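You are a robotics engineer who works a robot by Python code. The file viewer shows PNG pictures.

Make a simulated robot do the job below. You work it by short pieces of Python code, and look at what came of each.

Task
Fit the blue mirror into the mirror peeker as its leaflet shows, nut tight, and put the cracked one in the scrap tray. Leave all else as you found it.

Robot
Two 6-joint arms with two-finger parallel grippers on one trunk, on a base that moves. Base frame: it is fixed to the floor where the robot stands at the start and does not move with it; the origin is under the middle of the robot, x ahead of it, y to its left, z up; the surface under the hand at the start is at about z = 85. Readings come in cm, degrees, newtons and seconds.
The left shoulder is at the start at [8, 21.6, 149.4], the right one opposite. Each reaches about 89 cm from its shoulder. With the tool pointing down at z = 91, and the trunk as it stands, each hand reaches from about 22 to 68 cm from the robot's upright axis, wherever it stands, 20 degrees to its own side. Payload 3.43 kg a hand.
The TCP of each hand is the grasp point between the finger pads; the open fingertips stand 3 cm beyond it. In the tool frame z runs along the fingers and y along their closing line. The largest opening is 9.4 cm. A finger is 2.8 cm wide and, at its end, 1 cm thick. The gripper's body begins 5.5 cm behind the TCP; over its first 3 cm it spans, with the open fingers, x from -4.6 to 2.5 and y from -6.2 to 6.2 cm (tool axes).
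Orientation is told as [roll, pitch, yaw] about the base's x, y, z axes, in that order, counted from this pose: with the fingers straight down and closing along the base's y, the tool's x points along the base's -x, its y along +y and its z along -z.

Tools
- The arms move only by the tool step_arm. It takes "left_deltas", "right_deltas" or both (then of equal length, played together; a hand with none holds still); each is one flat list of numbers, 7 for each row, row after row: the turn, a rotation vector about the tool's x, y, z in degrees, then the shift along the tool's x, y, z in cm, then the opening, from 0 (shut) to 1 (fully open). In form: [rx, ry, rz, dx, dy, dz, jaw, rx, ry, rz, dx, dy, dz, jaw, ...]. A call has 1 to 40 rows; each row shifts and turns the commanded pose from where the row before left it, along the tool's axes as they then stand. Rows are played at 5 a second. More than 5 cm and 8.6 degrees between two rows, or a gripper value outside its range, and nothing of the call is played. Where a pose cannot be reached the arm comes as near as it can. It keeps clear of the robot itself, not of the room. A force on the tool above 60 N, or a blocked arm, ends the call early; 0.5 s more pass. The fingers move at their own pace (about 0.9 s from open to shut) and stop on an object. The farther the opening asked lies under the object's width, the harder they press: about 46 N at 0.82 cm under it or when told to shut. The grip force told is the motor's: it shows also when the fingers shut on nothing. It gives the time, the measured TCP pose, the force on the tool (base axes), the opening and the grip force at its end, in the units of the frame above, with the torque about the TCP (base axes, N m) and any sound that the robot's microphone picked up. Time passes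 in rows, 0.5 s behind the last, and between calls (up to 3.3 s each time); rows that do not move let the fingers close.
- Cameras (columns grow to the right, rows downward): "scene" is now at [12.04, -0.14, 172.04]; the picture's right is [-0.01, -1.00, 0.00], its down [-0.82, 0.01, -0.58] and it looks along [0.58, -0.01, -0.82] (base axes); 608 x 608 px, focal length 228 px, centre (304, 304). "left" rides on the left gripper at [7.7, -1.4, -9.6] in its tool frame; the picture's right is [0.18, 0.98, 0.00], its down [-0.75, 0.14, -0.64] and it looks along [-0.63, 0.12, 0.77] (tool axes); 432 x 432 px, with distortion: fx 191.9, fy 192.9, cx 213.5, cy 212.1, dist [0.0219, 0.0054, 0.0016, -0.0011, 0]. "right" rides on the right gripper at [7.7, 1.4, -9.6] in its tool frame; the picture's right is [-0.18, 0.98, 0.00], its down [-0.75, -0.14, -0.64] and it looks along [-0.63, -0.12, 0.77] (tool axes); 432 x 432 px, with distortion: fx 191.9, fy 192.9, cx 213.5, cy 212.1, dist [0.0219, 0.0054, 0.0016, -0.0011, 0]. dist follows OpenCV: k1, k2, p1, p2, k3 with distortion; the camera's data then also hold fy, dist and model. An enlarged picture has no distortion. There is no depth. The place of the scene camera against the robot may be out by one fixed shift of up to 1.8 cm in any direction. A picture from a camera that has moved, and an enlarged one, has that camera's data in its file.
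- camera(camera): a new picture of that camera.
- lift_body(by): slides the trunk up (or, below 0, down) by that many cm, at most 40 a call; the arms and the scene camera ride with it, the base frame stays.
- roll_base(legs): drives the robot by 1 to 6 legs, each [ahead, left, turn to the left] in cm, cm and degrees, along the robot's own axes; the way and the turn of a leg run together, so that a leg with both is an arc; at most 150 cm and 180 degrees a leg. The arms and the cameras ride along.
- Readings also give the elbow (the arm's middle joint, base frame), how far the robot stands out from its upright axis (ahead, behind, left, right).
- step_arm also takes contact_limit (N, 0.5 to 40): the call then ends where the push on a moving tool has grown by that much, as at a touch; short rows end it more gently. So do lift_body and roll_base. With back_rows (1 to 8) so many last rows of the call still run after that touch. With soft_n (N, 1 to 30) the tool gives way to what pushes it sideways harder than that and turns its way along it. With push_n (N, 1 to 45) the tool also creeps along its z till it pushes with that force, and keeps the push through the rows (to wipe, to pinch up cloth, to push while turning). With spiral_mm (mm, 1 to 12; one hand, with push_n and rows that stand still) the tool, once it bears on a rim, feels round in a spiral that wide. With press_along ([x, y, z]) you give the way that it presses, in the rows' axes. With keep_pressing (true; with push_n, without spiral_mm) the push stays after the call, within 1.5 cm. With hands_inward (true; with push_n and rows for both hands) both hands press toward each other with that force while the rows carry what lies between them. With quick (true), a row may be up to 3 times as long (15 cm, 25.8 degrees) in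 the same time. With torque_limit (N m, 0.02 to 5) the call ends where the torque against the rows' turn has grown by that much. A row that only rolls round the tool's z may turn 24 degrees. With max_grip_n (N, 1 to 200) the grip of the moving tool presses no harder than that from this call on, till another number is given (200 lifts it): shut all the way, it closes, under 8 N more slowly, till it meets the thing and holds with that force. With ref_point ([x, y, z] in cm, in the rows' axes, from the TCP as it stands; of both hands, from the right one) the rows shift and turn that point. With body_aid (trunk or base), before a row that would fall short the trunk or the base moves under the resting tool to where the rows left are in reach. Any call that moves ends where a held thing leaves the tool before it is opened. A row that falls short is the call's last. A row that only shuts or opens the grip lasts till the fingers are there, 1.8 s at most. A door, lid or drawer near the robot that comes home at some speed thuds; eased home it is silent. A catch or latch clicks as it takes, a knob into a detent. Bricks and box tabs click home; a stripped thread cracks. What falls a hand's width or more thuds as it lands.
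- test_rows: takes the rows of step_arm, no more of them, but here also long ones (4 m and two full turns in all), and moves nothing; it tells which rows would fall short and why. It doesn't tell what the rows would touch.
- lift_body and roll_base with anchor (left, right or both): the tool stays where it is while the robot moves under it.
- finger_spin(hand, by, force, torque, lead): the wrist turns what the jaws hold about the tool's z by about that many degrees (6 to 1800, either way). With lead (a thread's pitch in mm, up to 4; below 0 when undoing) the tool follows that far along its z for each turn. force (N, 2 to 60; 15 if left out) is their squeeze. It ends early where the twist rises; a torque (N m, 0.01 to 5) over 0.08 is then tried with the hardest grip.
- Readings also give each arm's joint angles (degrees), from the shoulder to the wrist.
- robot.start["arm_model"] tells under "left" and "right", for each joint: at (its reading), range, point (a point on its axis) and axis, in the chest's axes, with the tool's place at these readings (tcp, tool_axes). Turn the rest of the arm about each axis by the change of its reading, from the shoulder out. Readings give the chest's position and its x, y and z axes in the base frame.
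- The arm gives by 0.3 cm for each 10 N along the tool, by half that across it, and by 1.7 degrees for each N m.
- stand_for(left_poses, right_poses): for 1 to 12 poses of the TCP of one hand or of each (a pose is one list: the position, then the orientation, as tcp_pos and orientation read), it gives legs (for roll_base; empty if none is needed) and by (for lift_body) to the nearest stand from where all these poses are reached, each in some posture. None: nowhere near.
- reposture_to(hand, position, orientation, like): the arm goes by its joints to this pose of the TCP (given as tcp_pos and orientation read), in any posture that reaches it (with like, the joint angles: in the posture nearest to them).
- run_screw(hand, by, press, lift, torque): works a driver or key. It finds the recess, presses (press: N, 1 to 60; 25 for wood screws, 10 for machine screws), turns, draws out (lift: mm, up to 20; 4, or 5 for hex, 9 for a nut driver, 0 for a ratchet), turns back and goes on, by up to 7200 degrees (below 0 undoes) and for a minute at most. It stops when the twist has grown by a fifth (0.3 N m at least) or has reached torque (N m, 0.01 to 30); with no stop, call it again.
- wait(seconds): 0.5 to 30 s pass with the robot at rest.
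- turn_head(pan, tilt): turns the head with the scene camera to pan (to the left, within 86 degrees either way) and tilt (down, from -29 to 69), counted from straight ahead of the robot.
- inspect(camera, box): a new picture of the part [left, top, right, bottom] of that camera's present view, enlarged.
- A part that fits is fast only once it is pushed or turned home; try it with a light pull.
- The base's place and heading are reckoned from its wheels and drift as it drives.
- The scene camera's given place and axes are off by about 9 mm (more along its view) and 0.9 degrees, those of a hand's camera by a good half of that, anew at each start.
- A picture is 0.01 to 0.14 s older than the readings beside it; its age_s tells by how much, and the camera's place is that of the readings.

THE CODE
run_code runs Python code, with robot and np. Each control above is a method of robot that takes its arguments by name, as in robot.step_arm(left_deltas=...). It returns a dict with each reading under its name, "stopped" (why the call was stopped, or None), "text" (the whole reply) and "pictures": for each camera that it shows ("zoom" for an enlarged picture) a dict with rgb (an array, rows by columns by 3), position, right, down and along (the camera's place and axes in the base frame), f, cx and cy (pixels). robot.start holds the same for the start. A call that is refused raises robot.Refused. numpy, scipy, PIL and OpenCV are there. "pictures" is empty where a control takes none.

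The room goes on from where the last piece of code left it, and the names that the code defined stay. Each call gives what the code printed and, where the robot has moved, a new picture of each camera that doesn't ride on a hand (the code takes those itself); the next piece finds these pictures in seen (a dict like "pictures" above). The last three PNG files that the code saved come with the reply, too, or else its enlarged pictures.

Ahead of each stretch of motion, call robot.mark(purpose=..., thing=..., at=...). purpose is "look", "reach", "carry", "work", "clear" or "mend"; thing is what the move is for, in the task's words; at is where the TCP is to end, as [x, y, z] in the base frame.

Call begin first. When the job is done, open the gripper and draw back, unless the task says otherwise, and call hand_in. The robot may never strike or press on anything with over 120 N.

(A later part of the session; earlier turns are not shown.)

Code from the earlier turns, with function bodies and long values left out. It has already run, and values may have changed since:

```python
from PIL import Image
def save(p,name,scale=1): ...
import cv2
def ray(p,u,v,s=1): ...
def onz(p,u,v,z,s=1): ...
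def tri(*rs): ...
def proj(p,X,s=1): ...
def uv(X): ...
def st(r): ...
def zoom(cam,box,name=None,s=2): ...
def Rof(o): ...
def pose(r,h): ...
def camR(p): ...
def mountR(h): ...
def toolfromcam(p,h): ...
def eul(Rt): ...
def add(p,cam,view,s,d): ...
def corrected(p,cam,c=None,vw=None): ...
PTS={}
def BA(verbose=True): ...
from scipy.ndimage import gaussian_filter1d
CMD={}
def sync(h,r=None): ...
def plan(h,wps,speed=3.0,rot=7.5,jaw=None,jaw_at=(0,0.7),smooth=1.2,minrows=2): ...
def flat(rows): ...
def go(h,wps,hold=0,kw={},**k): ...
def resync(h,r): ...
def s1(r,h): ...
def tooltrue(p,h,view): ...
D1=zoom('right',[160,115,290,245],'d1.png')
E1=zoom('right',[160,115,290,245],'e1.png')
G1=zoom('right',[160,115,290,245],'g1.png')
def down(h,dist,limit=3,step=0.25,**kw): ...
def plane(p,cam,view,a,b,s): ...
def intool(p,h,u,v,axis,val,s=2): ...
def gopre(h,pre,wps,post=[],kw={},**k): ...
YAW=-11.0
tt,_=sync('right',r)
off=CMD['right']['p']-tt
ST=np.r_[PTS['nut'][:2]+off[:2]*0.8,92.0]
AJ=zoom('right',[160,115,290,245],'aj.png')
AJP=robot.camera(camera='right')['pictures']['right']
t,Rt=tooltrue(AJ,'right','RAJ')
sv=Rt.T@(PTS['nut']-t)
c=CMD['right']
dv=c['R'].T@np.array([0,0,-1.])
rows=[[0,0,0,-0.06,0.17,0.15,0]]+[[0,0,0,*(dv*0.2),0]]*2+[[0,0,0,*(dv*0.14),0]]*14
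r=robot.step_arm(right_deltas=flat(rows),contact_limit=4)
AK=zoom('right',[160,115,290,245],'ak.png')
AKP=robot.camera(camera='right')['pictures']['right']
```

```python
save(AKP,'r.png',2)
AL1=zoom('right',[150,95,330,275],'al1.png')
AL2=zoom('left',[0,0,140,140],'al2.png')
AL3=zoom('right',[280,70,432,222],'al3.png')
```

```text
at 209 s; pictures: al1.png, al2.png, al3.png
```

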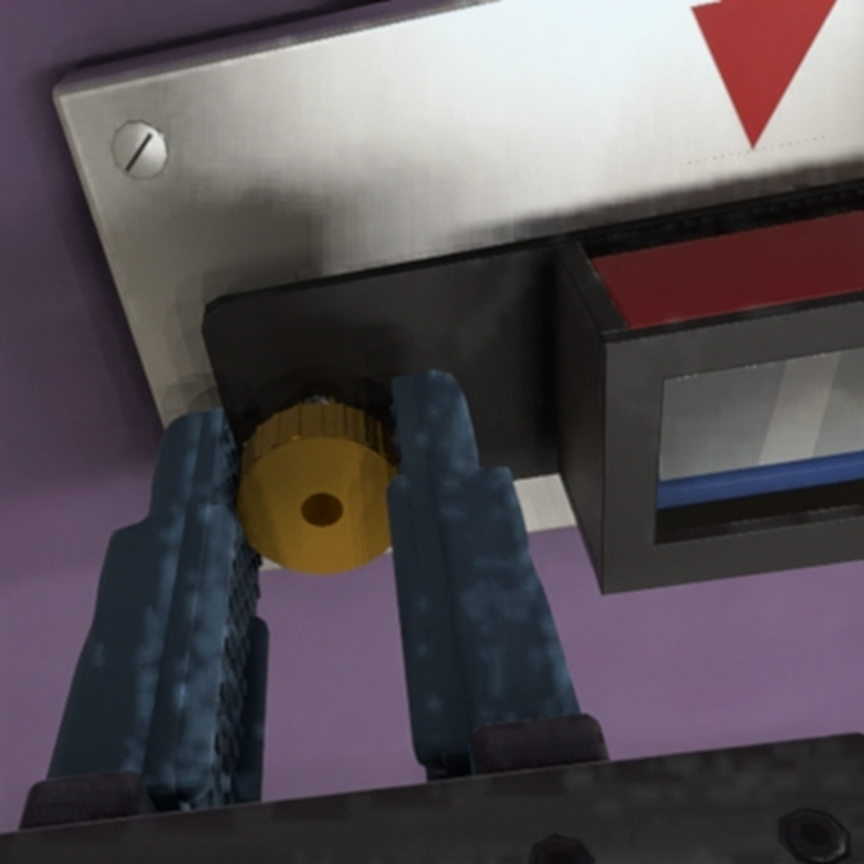

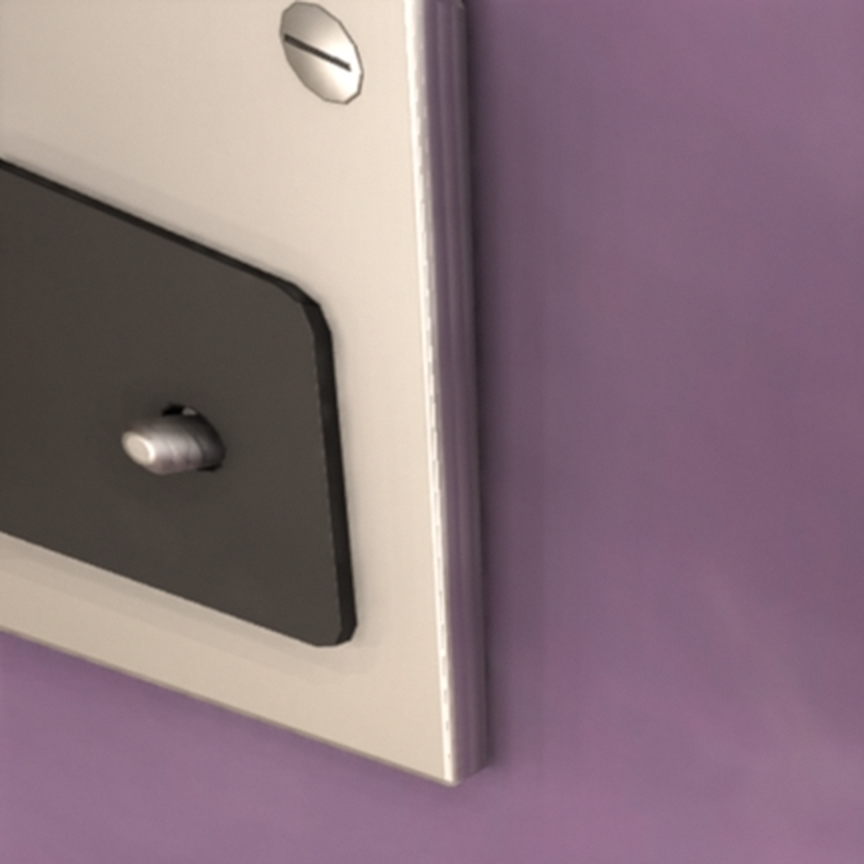

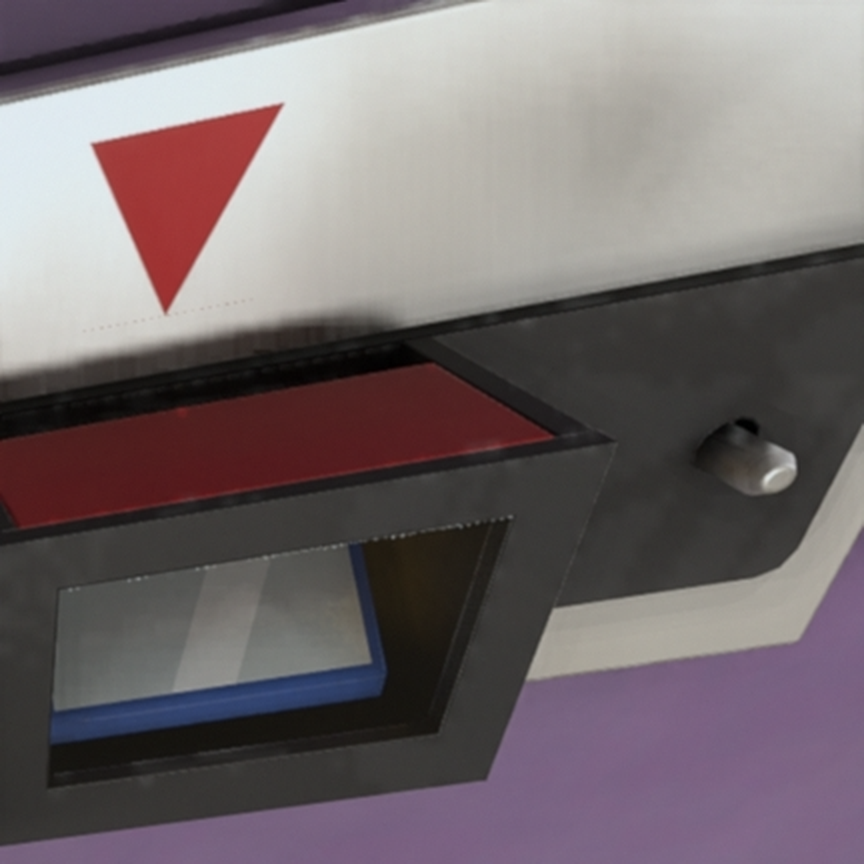

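```python
add(AK,'right','RAK',2,{'scR':(126,75)})
add(AL1,'right','RAK',2,{'scR':(140,149),'pFR':(54,98),'tip':(753,151)})
add(AL3,'right','RAK',2,{'tip':(166,316),'triR':(92,144),'triL':(285,102),'pBL':(802,640),'pin':(778,480)})
BA(False)
t,Rt=tooltrue(AK,'right','RAK');print(t,eul(Rt));sv=Rt.T@(PTS['nut']-t);print('stud',sv)
print('bore',intool(AK,'right',378,573,2,1.68))
print('stud side',intool(AK,'right',369,421,0,sv[0]+0.2))
for v_,p_ in (('RG',G1),('RD',D1),('RE',E1)):
    t_,R_=tooltrue(p_,'right',v_);print(v_,R_.T@(PTS['nut']-t_))
```

```text
[70.44 -9.18 91.02] [ -0.04   0.07 -10.68]
stud [ 0.1  -0.09  3.05]
bore [ 0.05 -0.01  1.68]
stud side [ 0.3  -0.05  4.71]
RG [0.09 0.02 2.66]
RD [0.02 0.06 1.74]
RE [0.01 0.01 1.81]
at 209 s; pictures: none, as the robot has not moved
```

```python
c=CMD['right'];dv=c['R'].T@np.array([0,0,-1.])
rows=[[0,0,0,0.045,-0.07,0.0,0]]+[[0,0,0,*(dv*0.12),0]]*12
r=robot.step_arm(right_deltas=flat(rows),contact_limit=6);c['p']=c['p']+c['R']@[0.045,-0.07,0];c['p'][2]=sync('right',r)[0][2];s1(r,'right');AM_r=r
AM=zoom('right',[160,115,290,245],'am.png')
AM1=zoom('right',[150,95,330,275],'am1.png')
```

```text
right tcp [70.42 -9.32 90.1 ] cam-tcp [70.48 -9.14 89.94] cmd [70.36 -9.   90.  ] [  0.    0.  -10.8] F [ 3.4 -2.   0.8] T [-0.06 -0.01 -0.01] w 2.62 g 12.3 J [-16.9, 10.4, 0.0, 94.0, 0.0, -104.4, 27.7] stopped stopped in row 13 (right hand): the force on the tool changed by as much as was asked; the commanded pose now lies on the row's line, as far along as the tool got
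["right joints allow a turn about the tool's z of: [140.0, -200.0]", "stopped in row 13 (right hand): the force on the tool changed by as much as was asked; the commanded pose now lies on the row's line, as far along as the tool got"]
at 212 s; pictures: scene, am.png, am1.png
```

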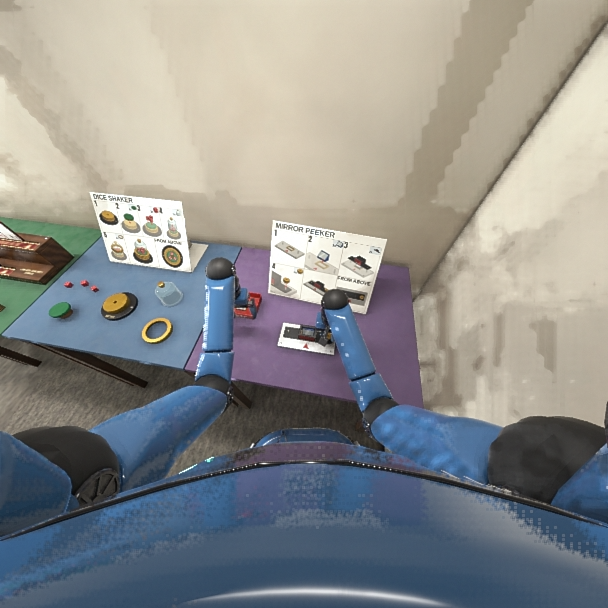

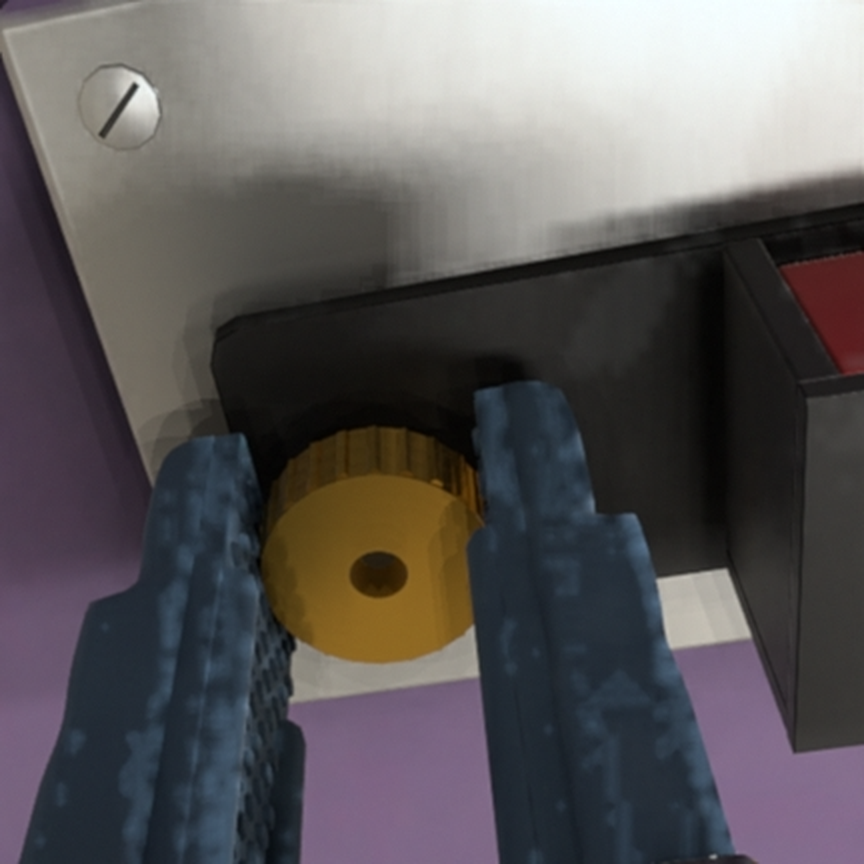

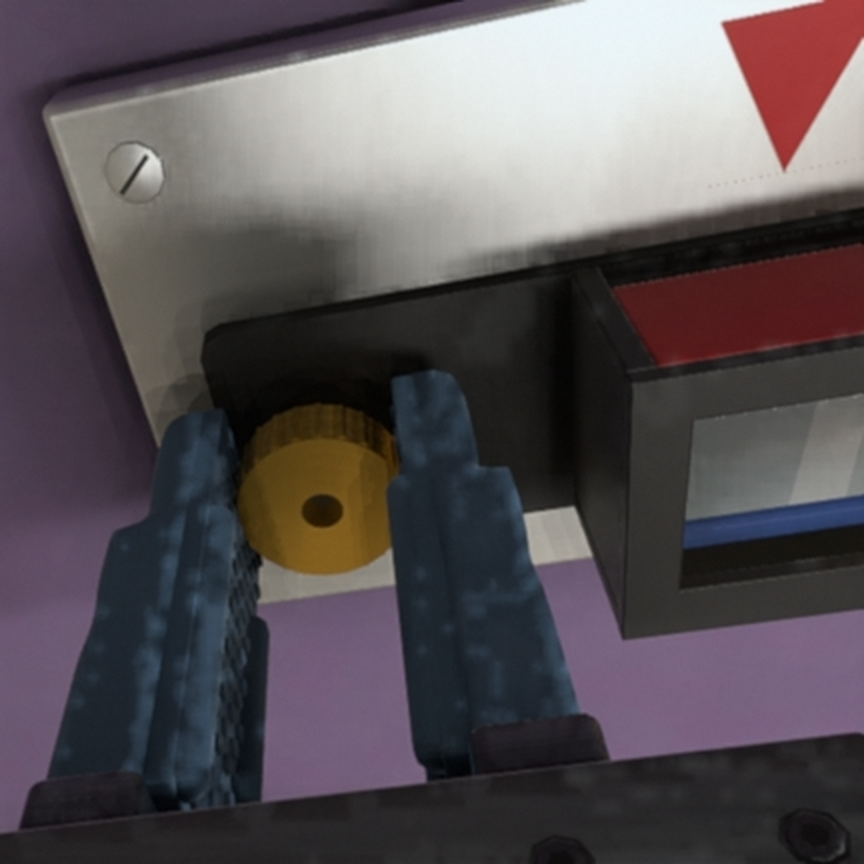

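```python
robot.mark(purpose='work',thing='nut (screw it down tight)',at=[70.4,-9.25,89.65])
r=robot.finger_spin(hand='right',by=1800,force=15,torque=0.35,lead=1.0);s1(r,'right');AN_r=r
AN=zoom('right',[160,115,290,245],'an.png')
AN1=zoom('right',[197,182,237,222],'an1.png')
```

```text
right tcp [70.41 -9.24 89.85] cam-tcp [70.31 -9.26 89.79] cmd [70.36 -9.   90.  ] [   0.8   -0.4 -131.4] F [ 0.  -1.1  0.6] T [0.03 0.01 0.  ] w 4.08 g 0.1 J [-17.3, 10.3, 0.0, 93.6, -0.8, -103.9, 148.6] stopped None
['fingers rolled: 1020.0', 'strokes: 7']
at 272 s; pictures: scene, an.png, an1.png
```

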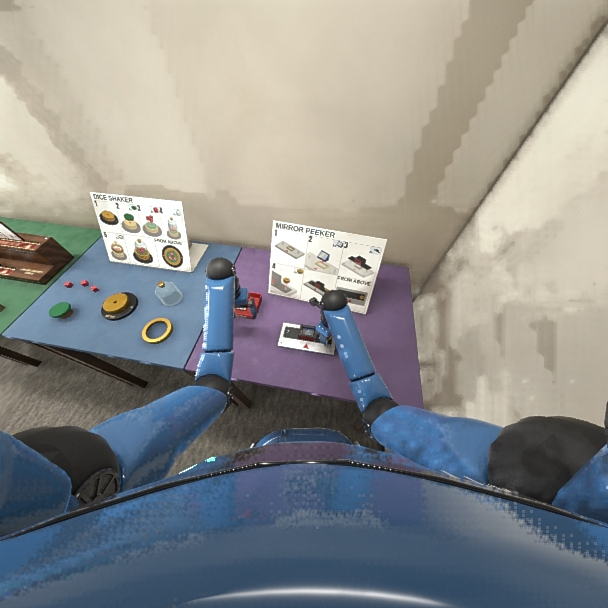

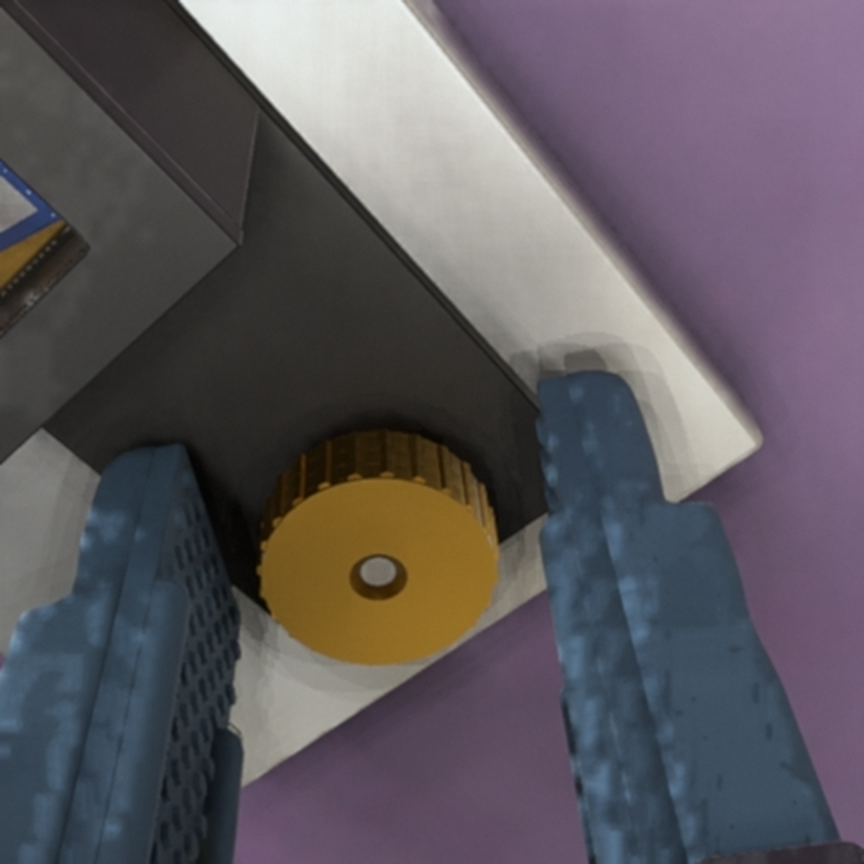

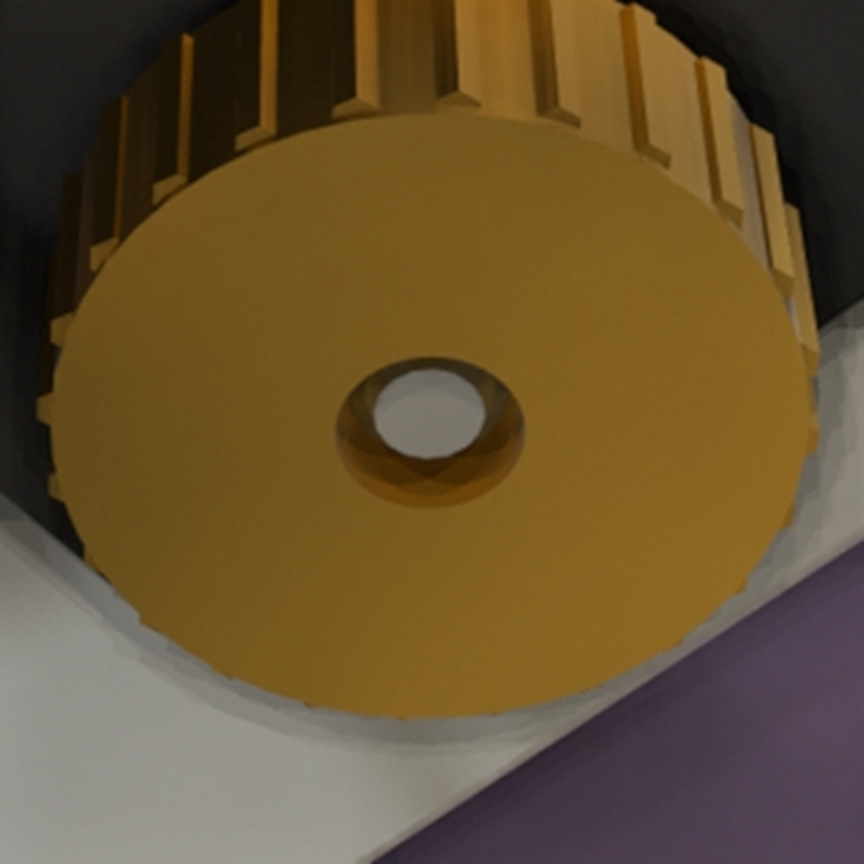

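```python
r=robot.finger_spin(hand='right',by=900,force=15,torque=0.35,lead=1.0);s1(r,'right');AO_r=r
AO=zoom('right',[160,115,290,245],'ao.png')
AO1=zoom('right',[197,182,237,222],'ao1.png')
```

```text
right tcp [70.34 -9.19 89.57] cam-tcp [70.29 -9.35 89.49] cmd [70.36 -9.   90.  ] [  -0.1   -1.3 -102.2] F [0.  0.3 0.5] T [ 0.02 -0.01 -0.02] w 4.02 g 0.0 J [-17.4, 10.6, 0.0, 92.7, -1.0, -104.0, 119.4] stopped the twist at the wrist rose to the torque asked for
['fingers rolled: 501.0', 'strokes: 5', 'stopped: the twist at the wrist rose to the torque asked for']
at 318 s; pictures: scene, ao.png, ao1.png
```

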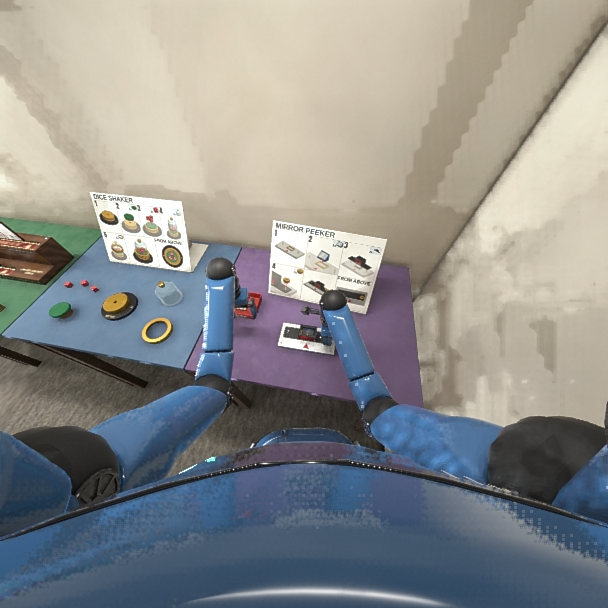

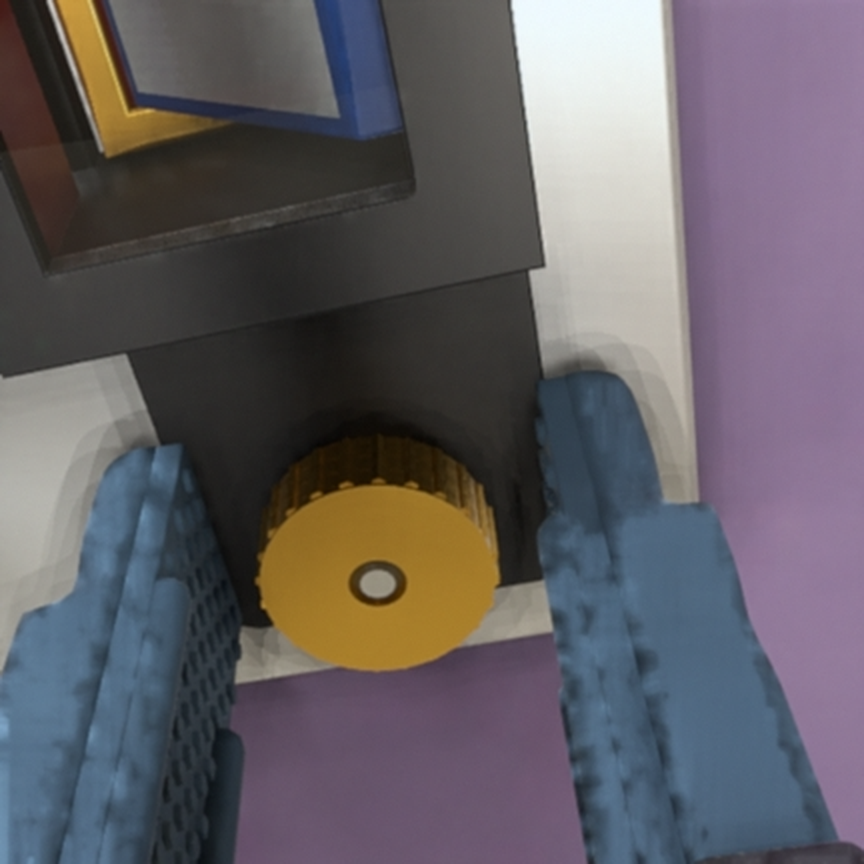

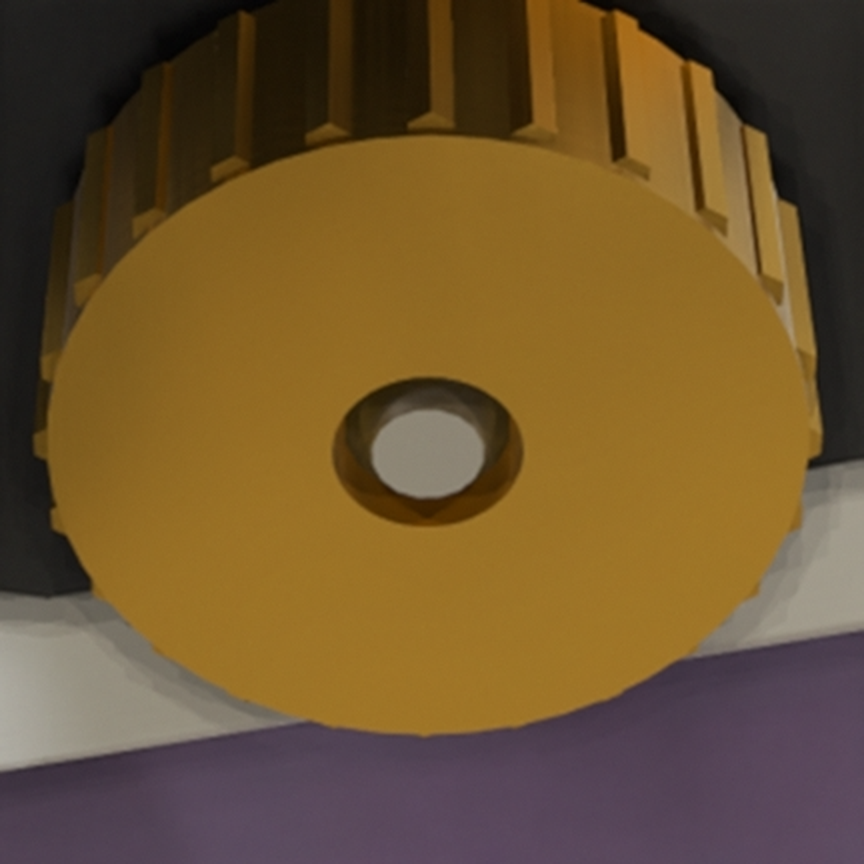

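```python
from scipy.ndimage import map_coordinates
def circ(p,u0,v0,rmin,rmax,chan):
    im=np.asarray(p['rgb']).astype(float);g=chan(im);pts=[]
    for a in np.linspace(0,2*np.pi,72,endpoint=False):
        rr=np.linspace(rmin,rmax,80);x=u0/2+rr*np.cos(a)/2;y=v0/2+0.82*rr*np.sin(a)/2
        v=map_coordinates(g,[y,x],order=3);dv=np.abs(np.gradient(gaussian_filter1d(v,3)));k=np.argmax(dv);pts.append((x[k],y[k]))
    return np.array(cv2.fitEllipse(np.array(pts,np.float32))[0])*2
for nm,p_,(u0,v0),(u1,v1) in (('start',D1,(384,571),(384,571)),('-1 turn',E1,(380,579),(380,574)),('mid',AN,(378,577),(378,571)),('now',AO,(378,583),(378,583))):
    h_=circ(p_,u0,v0,23,36,lambda im:im[...,0]);s_=circ(p_,u1,v1,8,22,lambda im:im[...,2]);print(nm,h_,s_,s_-h_)
a=np.hstack([np.asarray(D1['rgb'])[255:315,162:222],np.asarray(AO['rgb'])[261:321,159:219]]).astype(np.uint8)
Image.fromarray(a).resize((1080,540),Image.BICUBIC).save('cmp.png')
```

```text
start [383.12 570.54] [383.19 571.27] [0.07 0.73]
-1 turn [380.48 579.91] [379.54 574.35] [-0.94 -5.56]
mid [377.48 576.39] [377.24 570.75] [-0.24 -5.63]
now [376.8  582.32] [376.85 583.11] [0.04 0.79]
at 318 s; pictures: cmp.png
```

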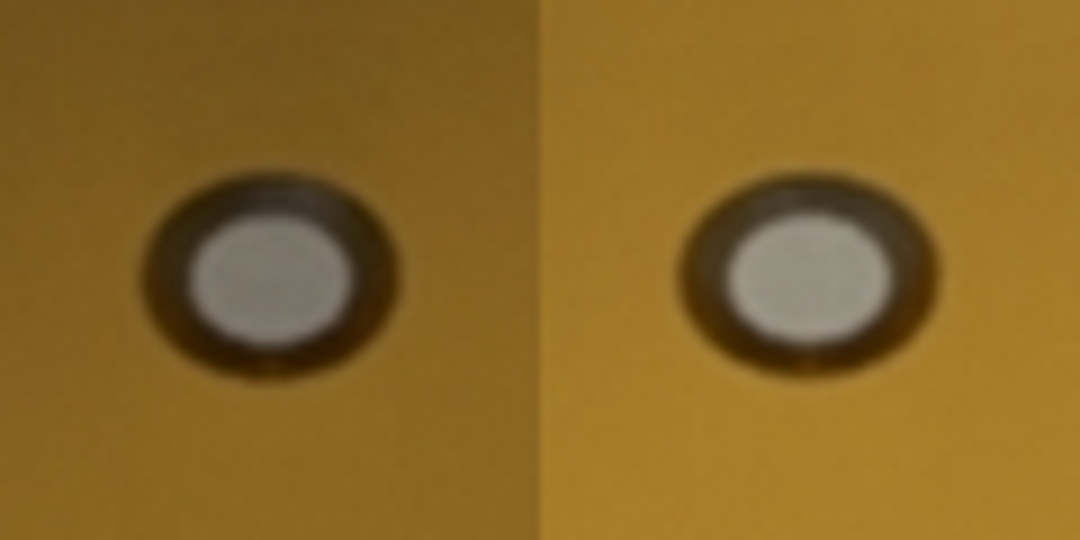

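```python
CMD['right']['yaw']=-102.2;resync('right',AO_r);CMD['right']['j']=0.43
c=CMD['right']['p'];E=np.array([74.,-23,96.5])
wps=[(c+[0,0,5],-102.2),(E,-75)]
rows,_=plan('right',wps,jaw=1.0,jaw_at=(0.4,0.9));tx=robot.test_rows(right_deltas=flat(rows))['text'];print(tx)
assert 'every row' in tx
robot.mark(purpose='clear',thing='nut and mirror peeker',at=E.tolist())
r=go('right',wps,jaw=1.0,jaw_at=(0.4,0.9),hold=1);s1(r,'right')
AP=zoom('scene',[268,305,346,383],'ap.png',1.5)
AQ=zoom('scene',[205,210,405,410],'aq.png',1.5)
AR_=robot.camera(camera='left')['pictures']['left']; save(AR_,'l.png',2)
```

```text
every row is in reach
right tcp [ 74.03 -23.05  96.78] cam-tcp [ 74.12 -22.91  96.52] cmd [ 74.  -23.   96.5] [  0.1   0.2 -74.7] F [ 0.  -0.2  0. ] T [ 0.01 -0.02 -0.02] w 9.27 g 0.0 J [2.1, 15.7, 0.0, 98.7, 0.2, -114.4, 72.7] stopped None
["right joints allow a turn about the tool's z of: [100.0, -240.0]"]
at 320 s; pictures: scene, ap.png, aq.png, l.png
```

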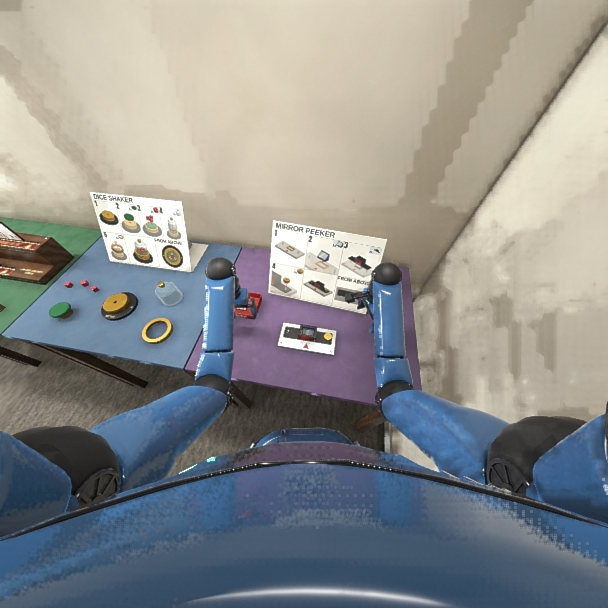

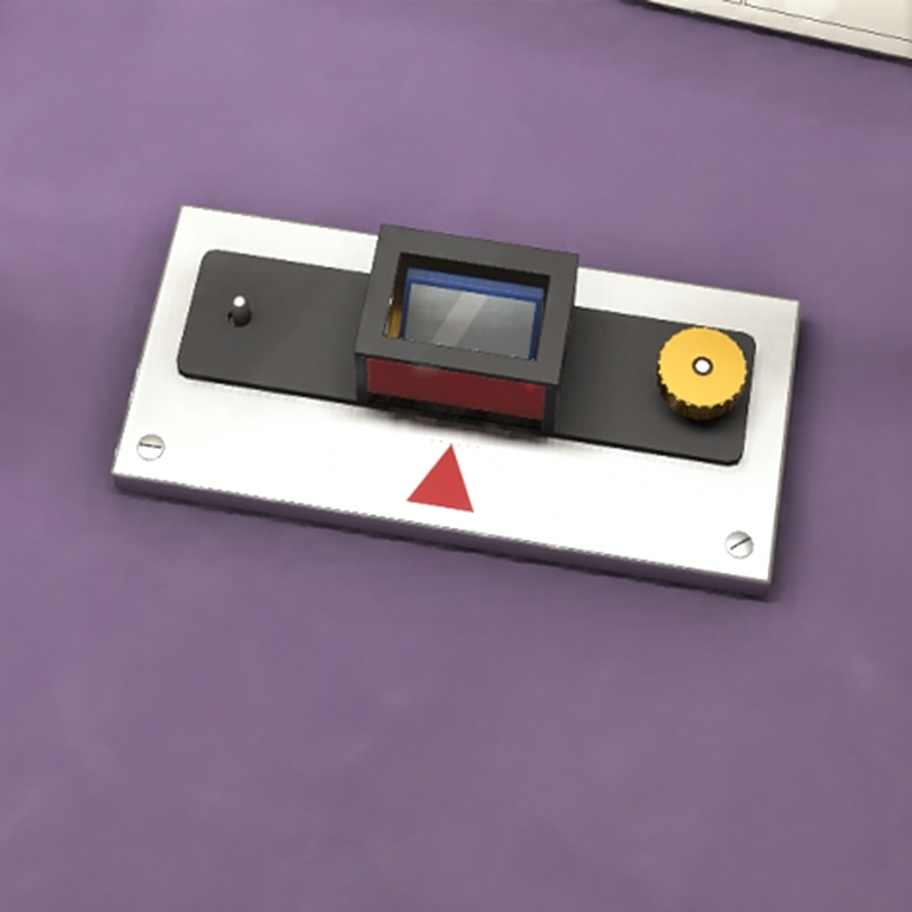

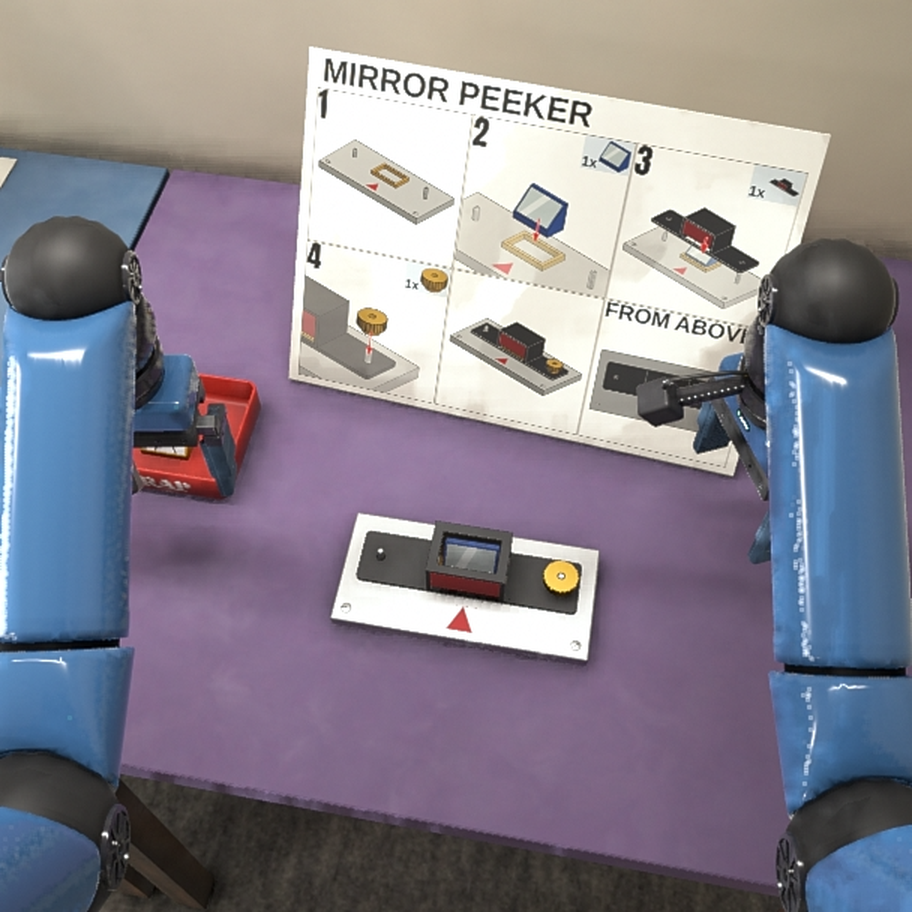

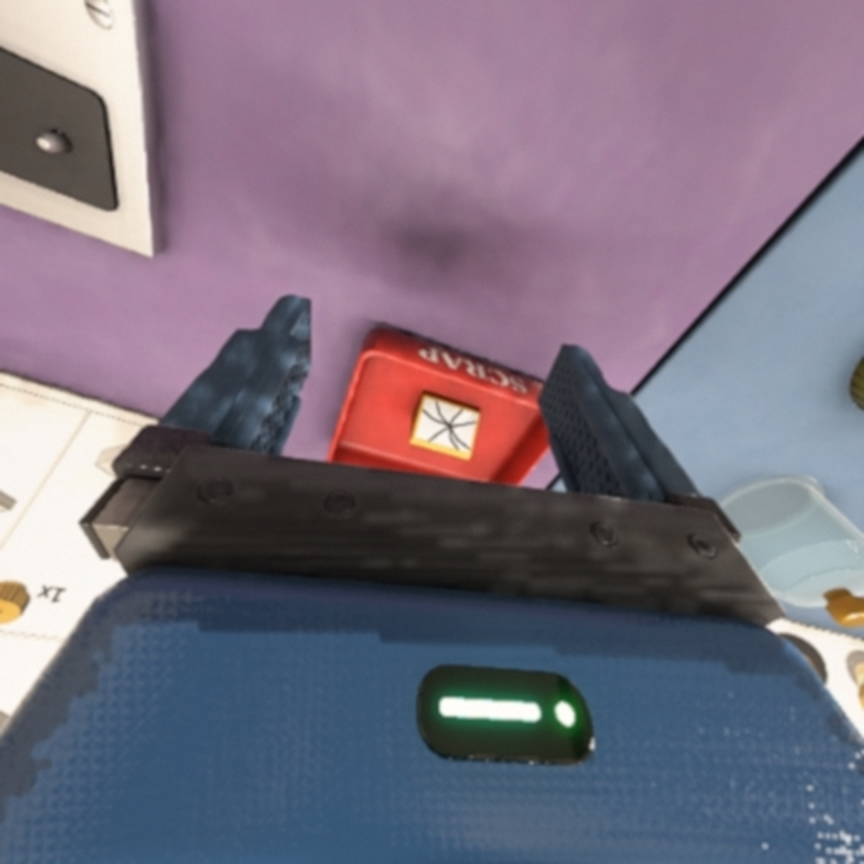

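Request:
hand_in()

```text
Handed in.
```

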